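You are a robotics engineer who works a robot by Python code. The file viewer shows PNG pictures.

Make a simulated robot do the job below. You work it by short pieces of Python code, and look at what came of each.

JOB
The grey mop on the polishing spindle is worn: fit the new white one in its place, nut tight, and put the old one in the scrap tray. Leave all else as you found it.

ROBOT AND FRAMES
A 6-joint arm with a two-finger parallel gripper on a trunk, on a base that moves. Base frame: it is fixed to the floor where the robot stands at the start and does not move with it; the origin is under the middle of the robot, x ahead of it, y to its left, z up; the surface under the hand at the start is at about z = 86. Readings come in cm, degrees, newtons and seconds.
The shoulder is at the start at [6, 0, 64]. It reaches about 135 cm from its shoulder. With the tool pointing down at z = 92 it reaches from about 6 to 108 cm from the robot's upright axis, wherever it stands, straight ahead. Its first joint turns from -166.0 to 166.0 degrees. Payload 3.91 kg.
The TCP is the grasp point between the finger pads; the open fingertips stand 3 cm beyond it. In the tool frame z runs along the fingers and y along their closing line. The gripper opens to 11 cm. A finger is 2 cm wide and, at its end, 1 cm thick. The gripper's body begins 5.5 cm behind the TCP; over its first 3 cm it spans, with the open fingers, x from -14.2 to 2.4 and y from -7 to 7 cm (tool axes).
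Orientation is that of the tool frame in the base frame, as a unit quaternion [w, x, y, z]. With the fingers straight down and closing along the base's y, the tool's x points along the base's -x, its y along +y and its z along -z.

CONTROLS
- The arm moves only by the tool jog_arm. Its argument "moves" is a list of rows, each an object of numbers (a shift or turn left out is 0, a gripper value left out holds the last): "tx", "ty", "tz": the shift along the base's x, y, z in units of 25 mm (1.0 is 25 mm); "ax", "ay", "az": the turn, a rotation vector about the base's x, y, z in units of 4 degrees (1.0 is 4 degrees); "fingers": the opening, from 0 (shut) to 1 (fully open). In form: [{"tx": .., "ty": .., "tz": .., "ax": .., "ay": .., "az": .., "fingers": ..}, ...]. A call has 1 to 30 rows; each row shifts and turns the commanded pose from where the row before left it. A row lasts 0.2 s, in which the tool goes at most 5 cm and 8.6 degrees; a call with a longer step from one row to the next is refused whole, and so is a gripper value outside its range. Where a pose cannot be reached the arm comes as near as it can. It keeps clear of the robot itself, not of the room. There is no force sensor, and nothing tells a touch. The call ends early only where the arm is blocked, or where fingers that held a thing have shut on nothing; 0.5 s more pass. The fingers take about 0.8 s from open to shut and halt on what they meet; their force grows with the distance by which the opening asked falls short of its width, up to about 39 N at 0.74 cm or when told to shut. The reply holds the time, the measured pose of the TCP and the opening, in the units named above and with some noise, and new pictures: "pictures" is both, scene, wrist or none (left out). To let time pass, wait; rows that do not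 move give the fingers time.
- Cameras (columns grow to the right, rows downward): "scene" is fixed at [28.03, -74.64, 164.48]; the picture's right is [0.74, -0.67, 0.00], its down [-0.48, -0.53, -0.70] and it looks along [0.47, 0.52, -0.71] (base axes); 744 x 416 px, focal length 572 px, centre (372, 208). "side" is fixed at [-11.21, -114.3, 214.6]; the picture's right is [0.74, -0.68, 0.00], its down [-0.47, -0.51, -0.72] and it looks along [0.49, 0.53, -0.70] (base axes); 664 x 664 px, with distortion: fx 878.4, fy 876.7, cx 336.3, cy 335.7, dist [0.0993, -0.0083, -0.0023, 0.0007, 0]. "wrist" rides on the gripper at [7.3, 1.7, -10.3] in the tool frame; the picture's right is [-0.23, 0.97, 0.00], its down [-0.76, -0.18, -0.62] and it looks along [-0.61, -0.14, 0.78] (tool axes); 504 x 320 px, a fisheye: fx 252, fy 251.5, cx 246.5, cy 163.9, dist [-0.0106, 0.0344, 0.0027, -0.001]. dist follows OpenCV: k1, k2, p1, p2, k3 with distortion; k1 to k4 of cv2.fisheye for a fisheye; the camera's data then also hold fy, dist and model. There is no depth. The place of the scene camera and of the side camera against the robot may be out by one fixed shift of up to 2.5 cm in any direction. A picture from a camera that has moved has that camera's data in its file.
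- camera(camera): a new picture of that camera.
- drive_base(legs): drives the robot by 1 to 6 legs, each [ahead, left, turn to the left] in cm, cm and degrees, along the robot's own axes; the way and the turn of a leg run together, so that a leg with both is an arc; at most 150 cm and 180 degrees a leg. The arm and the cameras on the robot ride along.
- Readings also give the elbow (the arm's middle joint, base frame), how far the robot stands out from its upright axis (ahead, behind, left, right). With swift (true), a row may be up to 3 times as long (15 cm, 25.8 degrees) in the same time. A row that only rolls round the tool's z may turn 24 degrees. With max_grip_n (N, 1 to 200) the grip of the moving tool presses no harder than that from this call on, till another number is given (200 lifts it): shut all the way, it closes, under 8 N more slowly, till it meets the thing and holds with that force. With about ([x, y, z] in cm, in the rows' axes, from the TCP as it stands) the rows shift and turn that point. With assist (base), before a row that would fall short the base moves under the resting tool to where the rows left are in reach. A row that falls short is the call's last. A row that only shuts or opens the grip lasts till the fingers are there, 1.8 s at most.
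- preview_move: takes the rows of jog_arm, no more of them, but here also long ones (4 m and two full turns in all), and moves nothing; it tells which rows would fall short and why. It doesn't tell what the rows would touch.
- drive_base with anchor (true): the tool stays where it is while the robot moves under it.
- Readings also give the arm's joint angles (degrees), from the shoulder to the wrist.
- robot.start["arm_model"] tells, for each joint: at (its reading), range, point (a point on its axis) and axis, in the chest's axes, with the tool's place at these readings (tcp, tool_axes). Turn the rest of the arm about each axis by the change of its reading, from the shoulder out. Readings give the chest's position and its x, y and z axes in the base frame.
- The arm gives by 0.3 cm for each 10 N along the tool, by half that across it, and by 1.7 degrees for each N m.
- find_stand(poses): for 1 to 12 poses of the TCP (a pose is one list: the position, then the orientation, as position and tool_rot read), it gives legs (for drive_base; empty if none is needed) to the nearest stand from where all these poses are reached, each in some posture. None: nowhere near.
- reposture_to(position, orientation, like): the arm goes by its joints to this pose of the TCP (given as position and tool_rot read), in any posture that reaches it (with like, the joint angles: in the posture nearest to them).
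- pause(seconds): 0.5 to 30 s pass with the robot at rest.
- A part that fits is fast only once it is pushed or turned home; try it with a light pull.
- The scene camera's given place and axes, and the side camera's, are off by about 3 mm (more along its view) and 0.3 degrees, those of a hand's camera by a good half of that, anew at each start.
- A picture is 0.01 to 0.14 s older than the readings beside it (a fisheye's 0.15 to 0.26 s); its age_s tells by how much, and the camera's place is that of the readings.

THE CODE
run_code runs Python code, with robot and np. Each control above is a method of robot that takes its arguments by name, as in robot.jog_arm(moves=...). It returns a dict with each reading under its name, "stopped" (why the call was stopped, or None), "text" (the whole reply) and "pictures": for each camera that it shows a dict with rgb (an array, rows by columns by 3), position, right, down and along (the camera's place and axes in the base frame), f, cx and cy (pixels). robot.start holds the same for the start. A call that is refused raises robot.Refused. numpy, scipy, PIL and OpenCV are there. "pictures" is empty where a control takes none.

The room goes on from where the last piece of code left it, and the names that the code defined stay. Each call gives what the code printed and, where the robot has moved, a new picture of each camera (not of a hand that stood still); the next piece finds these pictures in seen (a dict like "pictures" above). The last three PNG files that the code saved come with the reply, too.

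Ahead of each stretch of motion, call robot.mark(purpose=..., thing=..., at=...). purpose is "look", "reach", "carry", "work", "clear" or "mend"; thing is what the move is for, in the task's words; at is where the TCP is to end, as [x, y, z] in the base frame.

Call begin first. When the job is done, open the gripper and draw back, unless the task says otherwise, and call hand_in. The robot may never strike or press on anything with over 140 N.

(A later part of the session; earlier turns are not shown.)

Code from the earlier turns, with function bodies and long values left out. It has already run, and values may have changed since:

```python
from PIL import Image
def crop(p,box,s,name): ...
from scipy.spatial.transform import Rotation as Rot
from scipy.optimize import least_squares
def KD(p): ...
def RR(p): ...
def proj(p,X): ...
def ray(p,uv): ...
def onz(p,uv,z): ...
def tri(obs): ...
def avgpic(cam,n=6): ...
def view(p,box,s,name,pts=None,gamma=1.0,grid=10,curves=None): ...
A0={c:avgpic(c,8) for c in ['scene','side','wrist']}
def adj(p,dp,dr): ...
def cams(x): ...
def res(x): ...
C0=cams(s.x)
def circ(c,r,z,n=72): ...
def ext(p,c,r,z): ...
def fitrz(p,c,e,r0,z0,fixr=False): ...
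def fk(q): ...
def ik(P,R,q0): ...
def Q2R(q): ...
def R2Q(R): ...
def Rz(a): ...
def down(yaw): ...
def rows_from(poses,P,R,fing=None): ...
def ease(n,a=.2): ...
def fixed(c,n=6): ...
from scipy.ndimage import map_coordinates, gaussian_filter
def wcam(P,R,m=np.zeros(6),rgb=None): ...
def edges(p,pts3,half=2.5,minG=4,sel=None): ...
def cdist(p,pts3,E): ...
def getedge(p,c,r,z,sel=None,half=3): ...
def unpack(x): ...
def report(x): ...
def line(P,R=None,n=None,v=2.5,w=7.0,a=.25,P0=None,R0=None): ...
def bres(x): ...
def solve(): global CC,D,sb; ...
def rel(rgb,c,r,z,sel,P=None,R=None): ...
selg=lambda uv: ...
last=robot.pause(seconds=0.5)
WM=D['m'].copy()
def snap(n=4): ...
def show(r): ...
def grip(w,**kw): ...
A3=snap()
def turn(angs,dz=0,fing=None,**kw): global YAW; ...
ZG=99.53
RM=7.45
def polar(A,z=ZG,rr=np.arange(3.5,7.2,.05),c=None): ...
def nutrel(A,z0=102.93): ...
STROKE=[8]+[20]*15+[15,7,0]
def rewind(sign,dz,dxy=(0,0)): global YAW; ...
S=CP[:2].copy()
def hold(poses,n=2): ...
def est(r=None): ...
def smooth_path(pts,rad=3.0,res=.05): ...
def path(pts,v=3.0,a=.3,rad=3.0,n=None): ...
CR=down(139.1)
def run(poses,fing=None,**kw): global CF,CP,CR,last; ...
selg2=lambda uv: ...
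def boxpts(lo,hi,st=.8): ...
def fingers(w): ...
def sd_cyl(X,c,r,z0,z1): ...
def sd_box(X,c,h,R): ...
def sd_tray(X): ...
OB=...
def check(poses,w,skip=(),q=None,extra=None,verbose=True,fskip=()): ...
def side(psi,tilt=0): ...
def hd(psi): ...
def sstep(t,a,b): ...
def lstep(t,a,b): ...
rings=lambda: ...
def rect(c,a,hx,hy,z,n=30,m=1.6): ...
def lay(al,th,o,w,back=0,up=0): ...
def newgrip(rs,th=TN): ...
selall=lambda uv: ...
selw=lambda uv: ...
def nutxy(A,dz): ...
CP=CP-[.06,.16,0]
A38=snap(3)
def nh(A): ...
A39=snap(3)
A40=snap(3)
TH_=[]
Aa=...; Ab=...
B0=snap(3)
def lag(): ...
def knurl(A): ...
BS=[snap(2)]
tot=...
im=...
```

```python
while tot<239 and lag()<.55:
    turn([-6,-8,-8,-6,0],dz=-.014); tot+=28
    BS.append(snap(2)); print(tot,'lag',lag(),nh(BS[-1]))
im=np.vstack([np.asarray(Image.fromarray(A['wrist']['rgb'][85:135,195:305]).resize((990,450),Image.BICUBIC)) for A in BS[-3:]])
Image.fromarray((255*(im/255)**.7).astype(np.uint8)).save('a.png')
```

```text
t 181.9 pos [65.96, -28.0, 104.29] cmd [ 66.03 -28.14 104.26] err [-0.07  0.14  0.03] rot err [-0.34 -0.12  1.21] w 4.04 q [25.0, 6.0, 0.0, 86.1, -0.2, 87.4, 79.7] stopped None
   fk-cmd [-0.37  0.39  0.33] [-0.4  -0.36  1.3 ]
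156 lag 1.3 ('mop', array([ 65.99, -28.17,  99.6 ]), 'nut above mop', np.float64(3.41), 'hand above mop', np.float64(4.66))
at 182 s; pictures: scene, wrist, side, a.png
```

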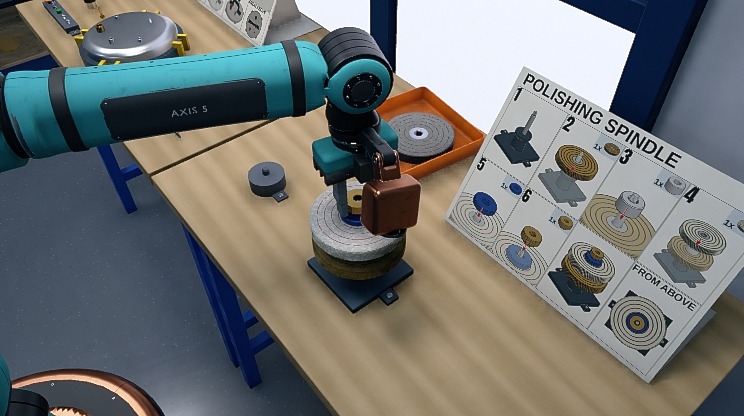

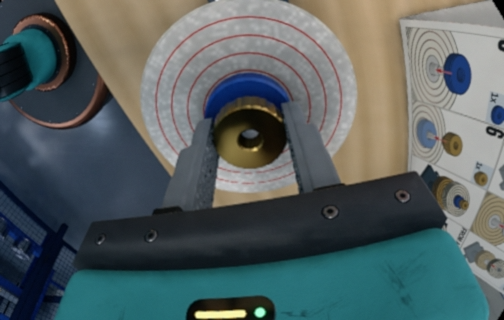

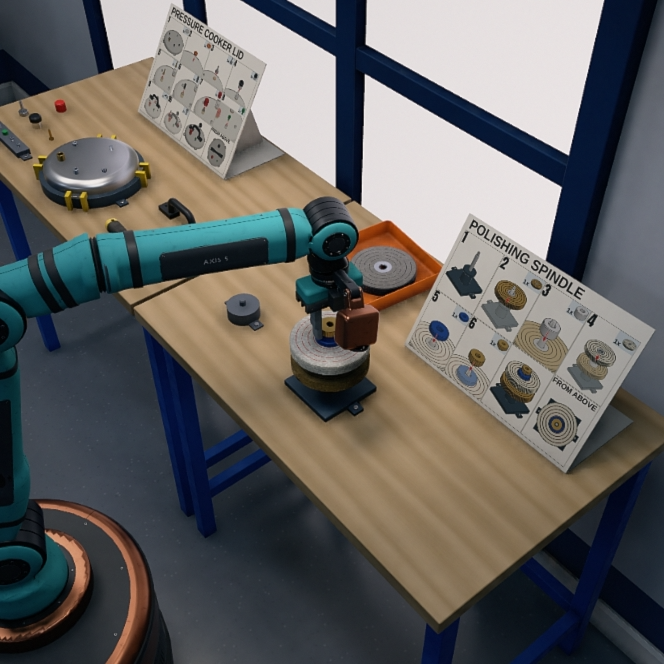

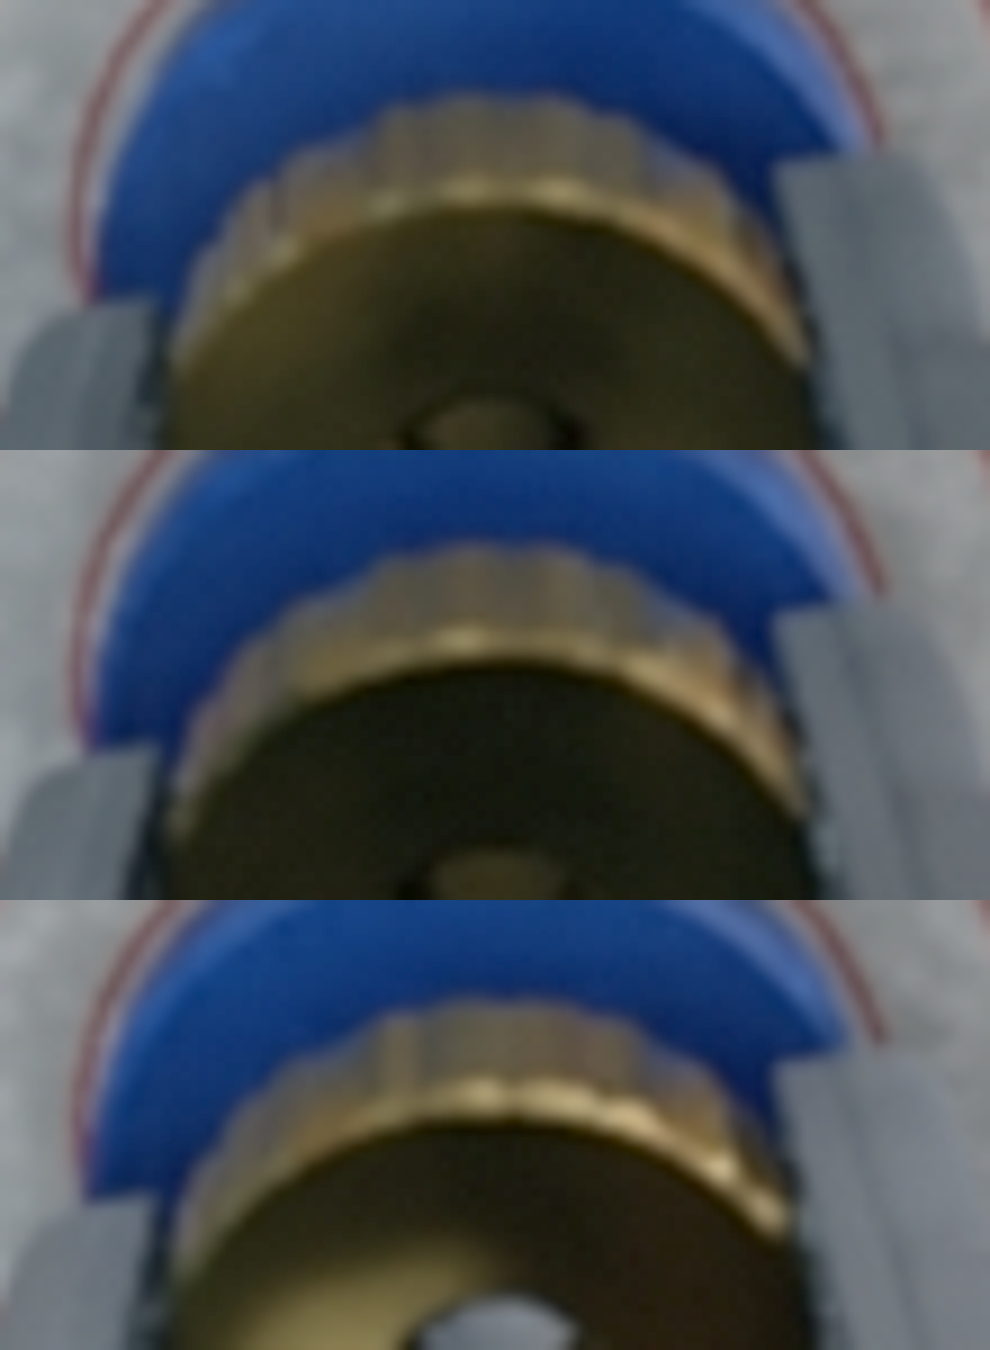

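```python
turn([-2,-3,-2,0,0]); tot+=7
BS.append(snap(4)); print(tot,'lag',lag(),nh(BS[-1]))
im=np.vstack([np.asarray(Image.fromarray(A['wrist']['rgb'][85:135,195:305]).resize((990,450),Image.BICUBIC)) for A in BS[-3:]])
Image.fromarray((255*(im/255)**.7).astype(np.uint8)).save('a.png')
```

```text
t 182.9 pos [66.02, -27.9, 104.27] cmd [ 66.03 -28.14 104.26] err [-0.01  0.24  0.01] rot err [-0.19 -0.13  1.56] w 4.04 q [25.0, 6.0, 0.0, 86.1, -0.1, 87.5, 86.3] stopped None
   fk-cmd [-0.39  0.43  0.33] [-0.27 -0.32  1.69]
163 lag 1.69 ('mop', array([ 65.98, -28.2 ,  99.6 ]), 'nut above mop', np.float64(3.4), 'hand above mop', np.float64(4.66))
at 183 s; pictures: scene, wrist, side, a.png
```

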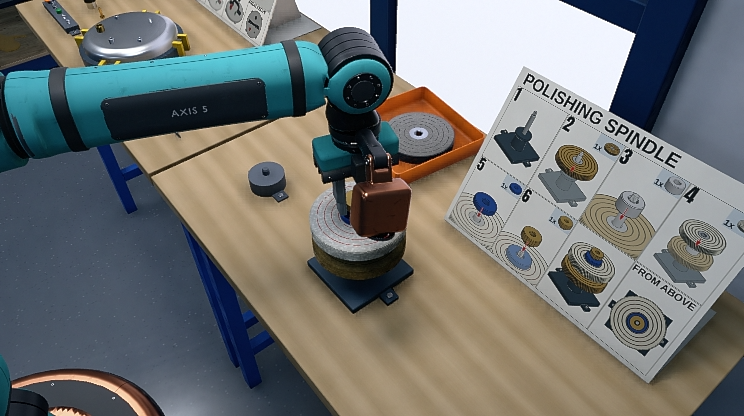

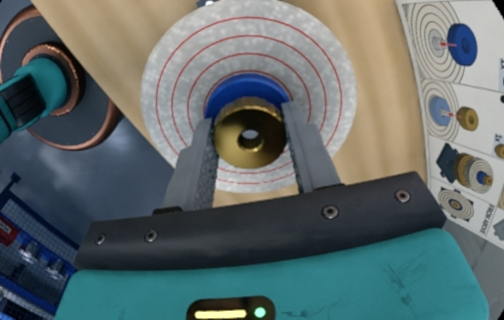

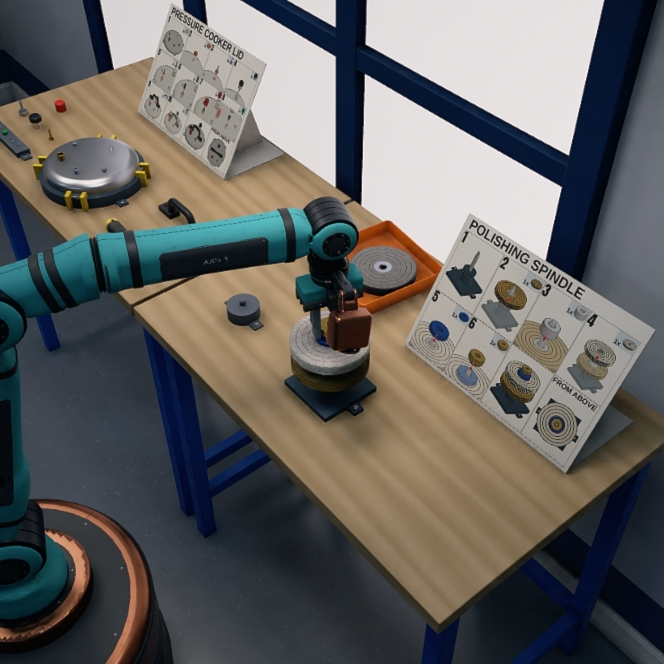

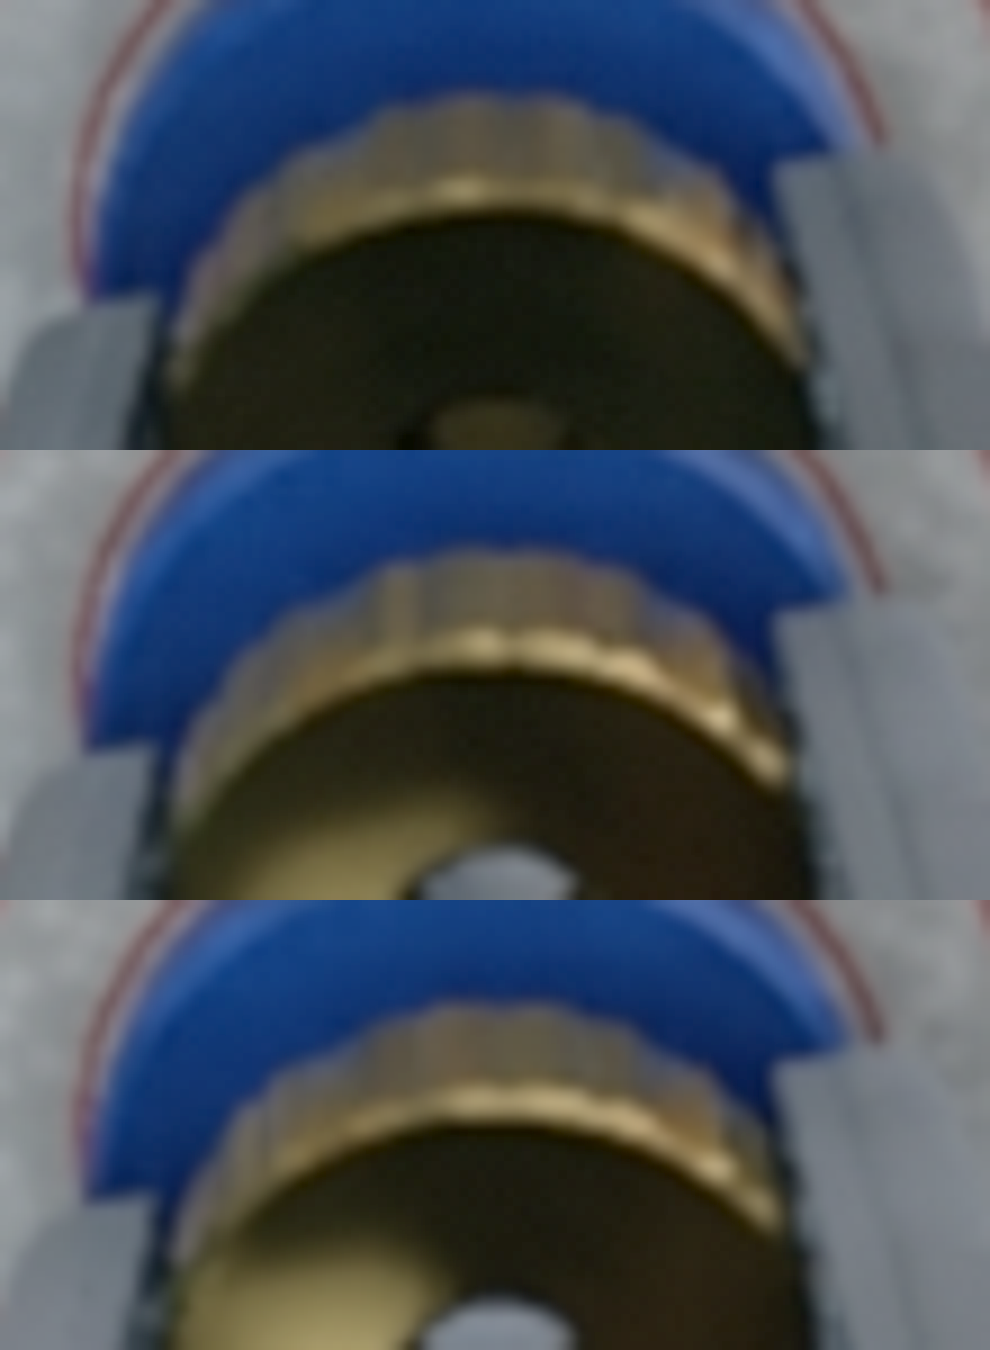

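```python
turn([-2,-4,-4,-2,0,0]); tot+=12
BS.append(snap(4)); print(tot,'lag',lag(),nh(BS[-1]))
im=np.vstack([np.asarray(Image.fromarray(A['wrist']['rgb'][85:135,195:305]).resize((990,450),Image.BICUBIC)) for A in BS[-3:]])
Image.fromarray((255*(im/255)**.7).astype(np.uint8)).save('a.png')
```

```text
t 184.2 pos [66.03, -27.96, 104.28] cmd [ 66.03 -28.14 104.26] err [0.   0.18 0.02] rot err [-0.2  -0.11  0.79] w 4.12 q [25.0, 6.0, 0.0, 86.0, -0.1, 87.5, 99.1] stopped None
   fk-cmd [-0.36  0.42  0.42] [-0.31 -0.41  0.89]
175 lag 0.89 ('mop', array([ 65.91, -28.27,  99.58]), 'nut above mop', np.float64(3.39), 'hand above mop', np.float64(4.68))
at 184 s; pictures: scene, wrist, side, a.png
```

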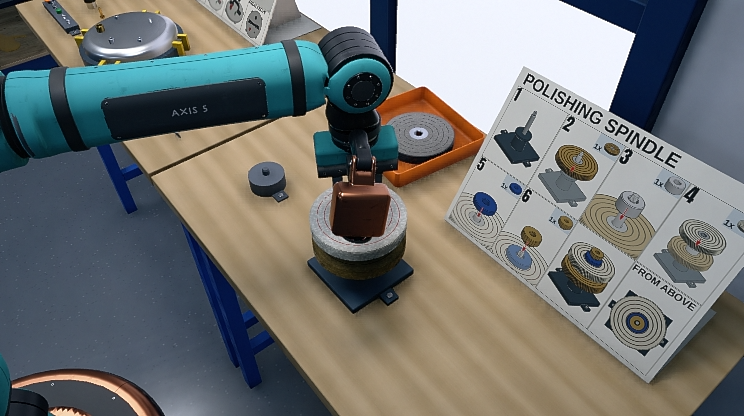

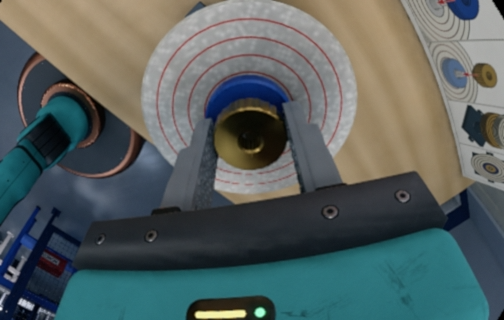

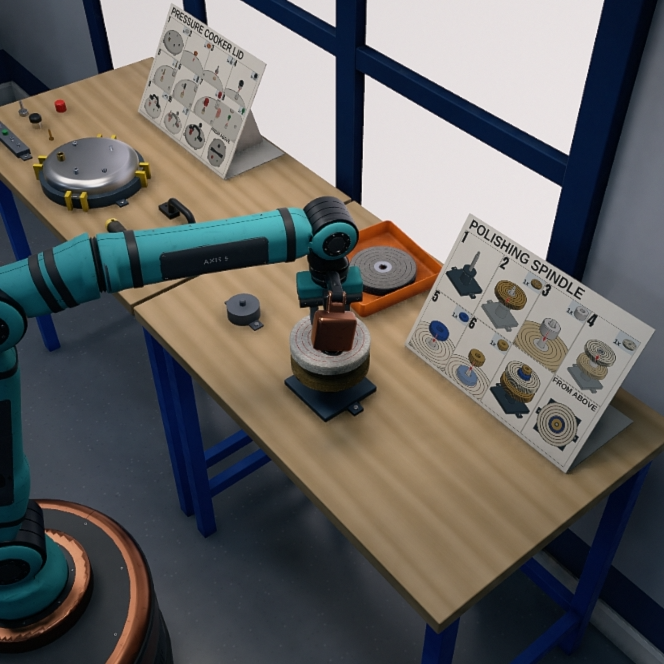

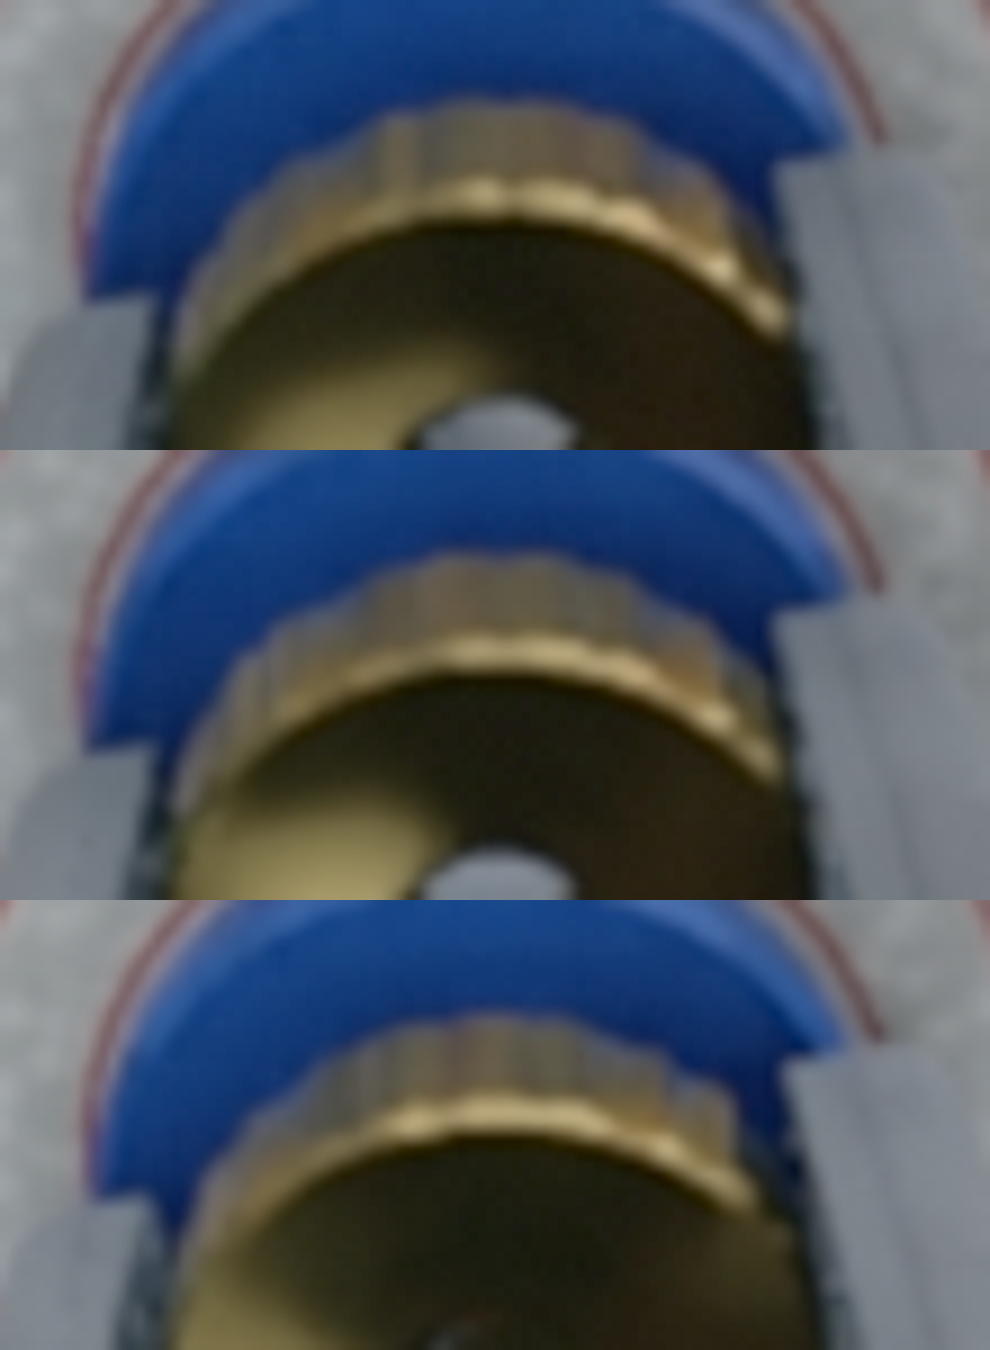

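```python
end=np.array([58.0,-17.0,119.0])
robot.mark(purpose='clear',thing='nut',at=end.tolist())
grip(6.5)
pl=path([[CP[0],CP[1],113],end],v=3.0,rad=4); fw=list(np.linspace(7,11,len(pl)))
OB['nut']=lambda X:sd_cyl(X,S,2.1,100.8,102.95)
check(pl,fw)
run(hold(pl,1),fw+[11])
AF=snap(8)
p0=dict(C0['scene']); p0['rgb']=A0['scene']['rgb']
im=np.hstack([np.asarray(Image.fromarray(a[172:290,300:415]).resize((690,708),Image.BICUBIC)) for a in (A0['scene']['rgb'],AF['scene']['rgb'])])
Image.fromarray((255*(im/255)**.7).astype(np.uint8)).save('a.png')
im=np.hstack([np.asarray(Image.fromarray(a[302:400,282:378]).resize((672,686),Image.BICUBIC)) for a in (A0['side']['rgb'],AF['side']['rgb'])])
Image.fromarray((255*(im/255)**.7).astype(np.uint8)).save('b.png')
for p in (p0,AF['scene']):
    E,x=getedge(p,S,2.06,102.95,lambda uv:uv[1]<197,half=2)
    print('nut top z',least_squares(lambda x:cdist(p,circ(S,2.05,x[0],720),E),[103]).x)
```

```text
t 184.9 pos [66.05, -27.92, 104.51] cmd [ 66.03 -28.14 104.26] err [0.02 0.22 0.25] rot err [-0.2  -0.11  0.18] w 6.54 q [25.0, 6.0, 0.0, 86.0, -0.1, 87.6, 99.8] stopped None
   fk-cmd [-0.39  0.44  0.42] [-0.26 -0.32  0.19]
n 11 near {('fing', 'new'): (2.11, 0), ('fing', 'flange'): (1.09, 0), ('fing', 'nut'): (1.36, 0)}
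  q end [ 18.  -3.   0.  80.   0. 103. 107.] min [ 18.  -3.   0.  77.   0.  89. 100.] max [ 25.   7.   0.  85.   0. 103. 107.] max step [1. 2. 0. 3. 0. 3. 1.]
t 187.6 pos [58.02, -16.88, 119.12] cmd [ 58. -17. 119.] err [0.02 0.12 0.12] rot err [-0.46 -0.11  0.03] w 11.0 q [17.9, -2.7, 0.0, 80.2, -0.3, 102.2, 107.0] stopped None
   fk-cmd [-0.27  0.33  0.29] [-0.37 -0.2   0.02]
nut top z [102.92783893]
nut top z [102.90157704]
at 188 s; pictures: scene, wrist, side, a.png, b.png
```

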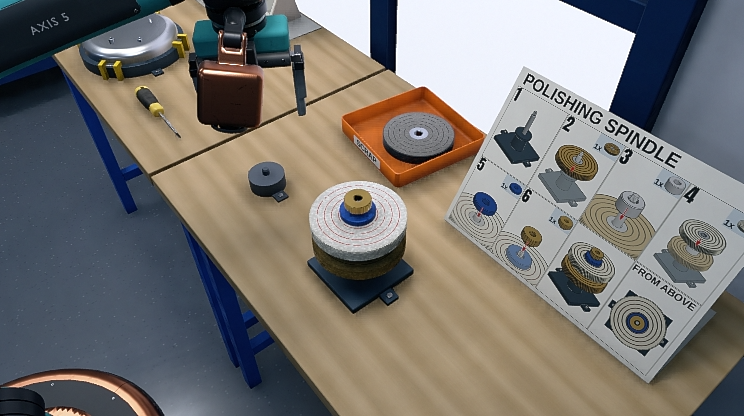

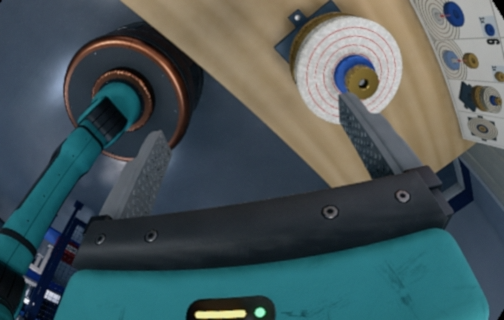

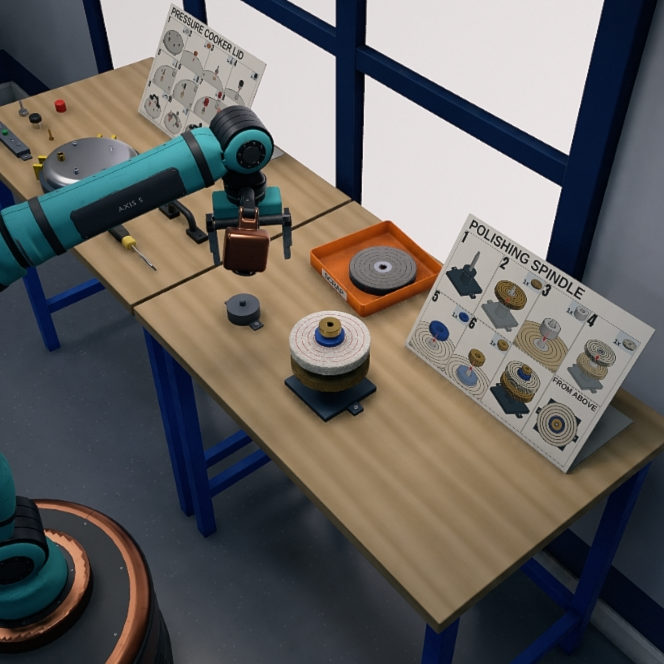

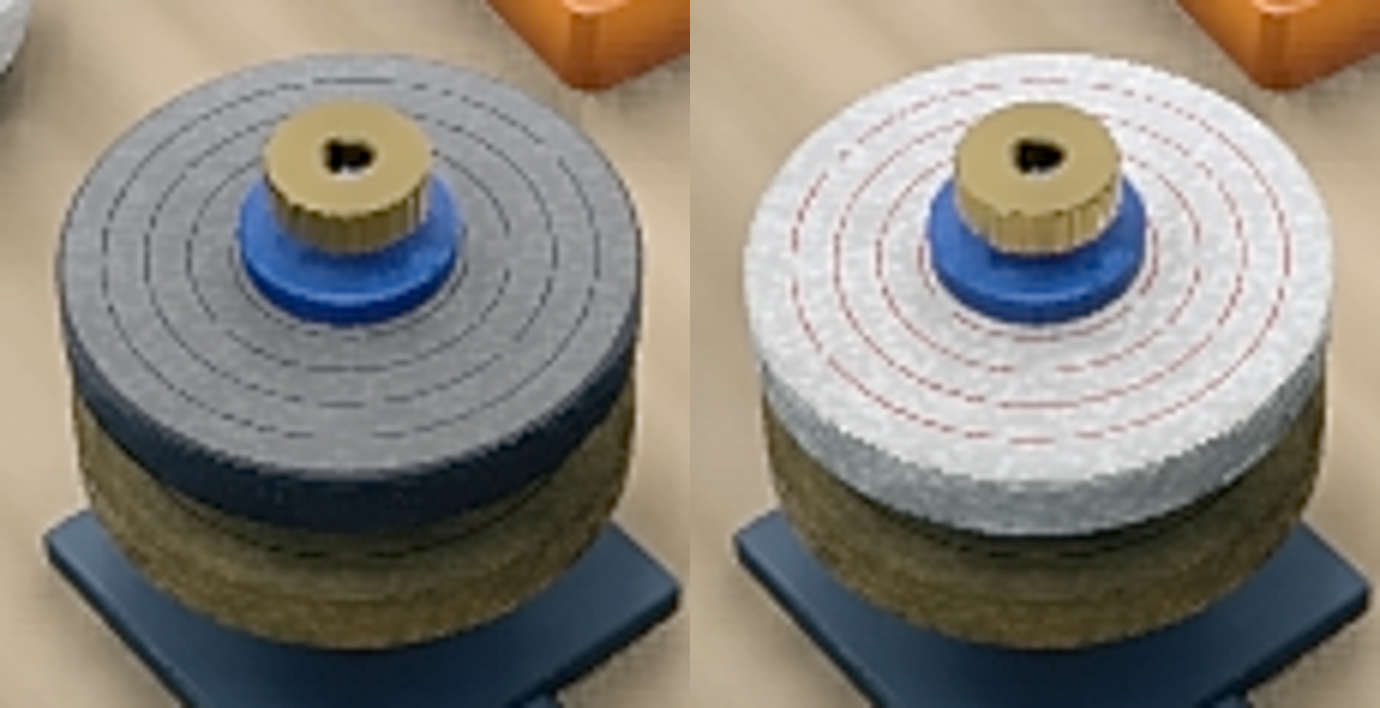

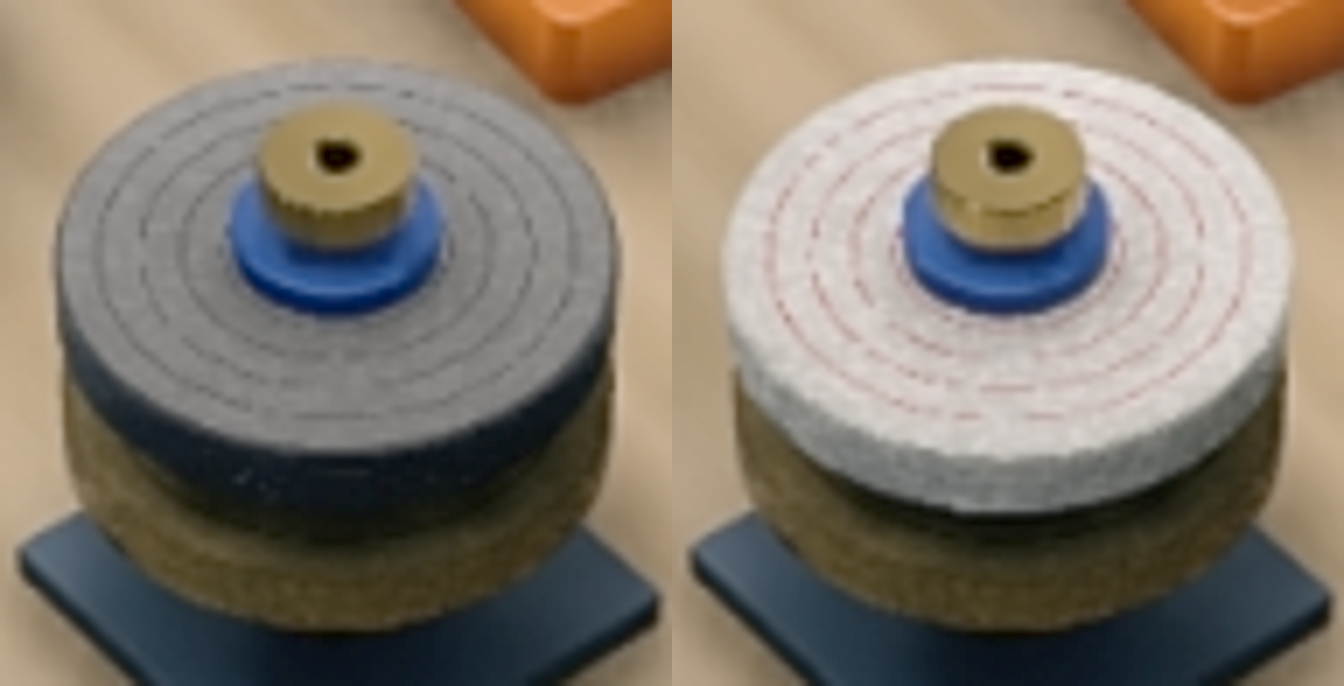

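Request:
hand_in()

```text
Handed in.
```

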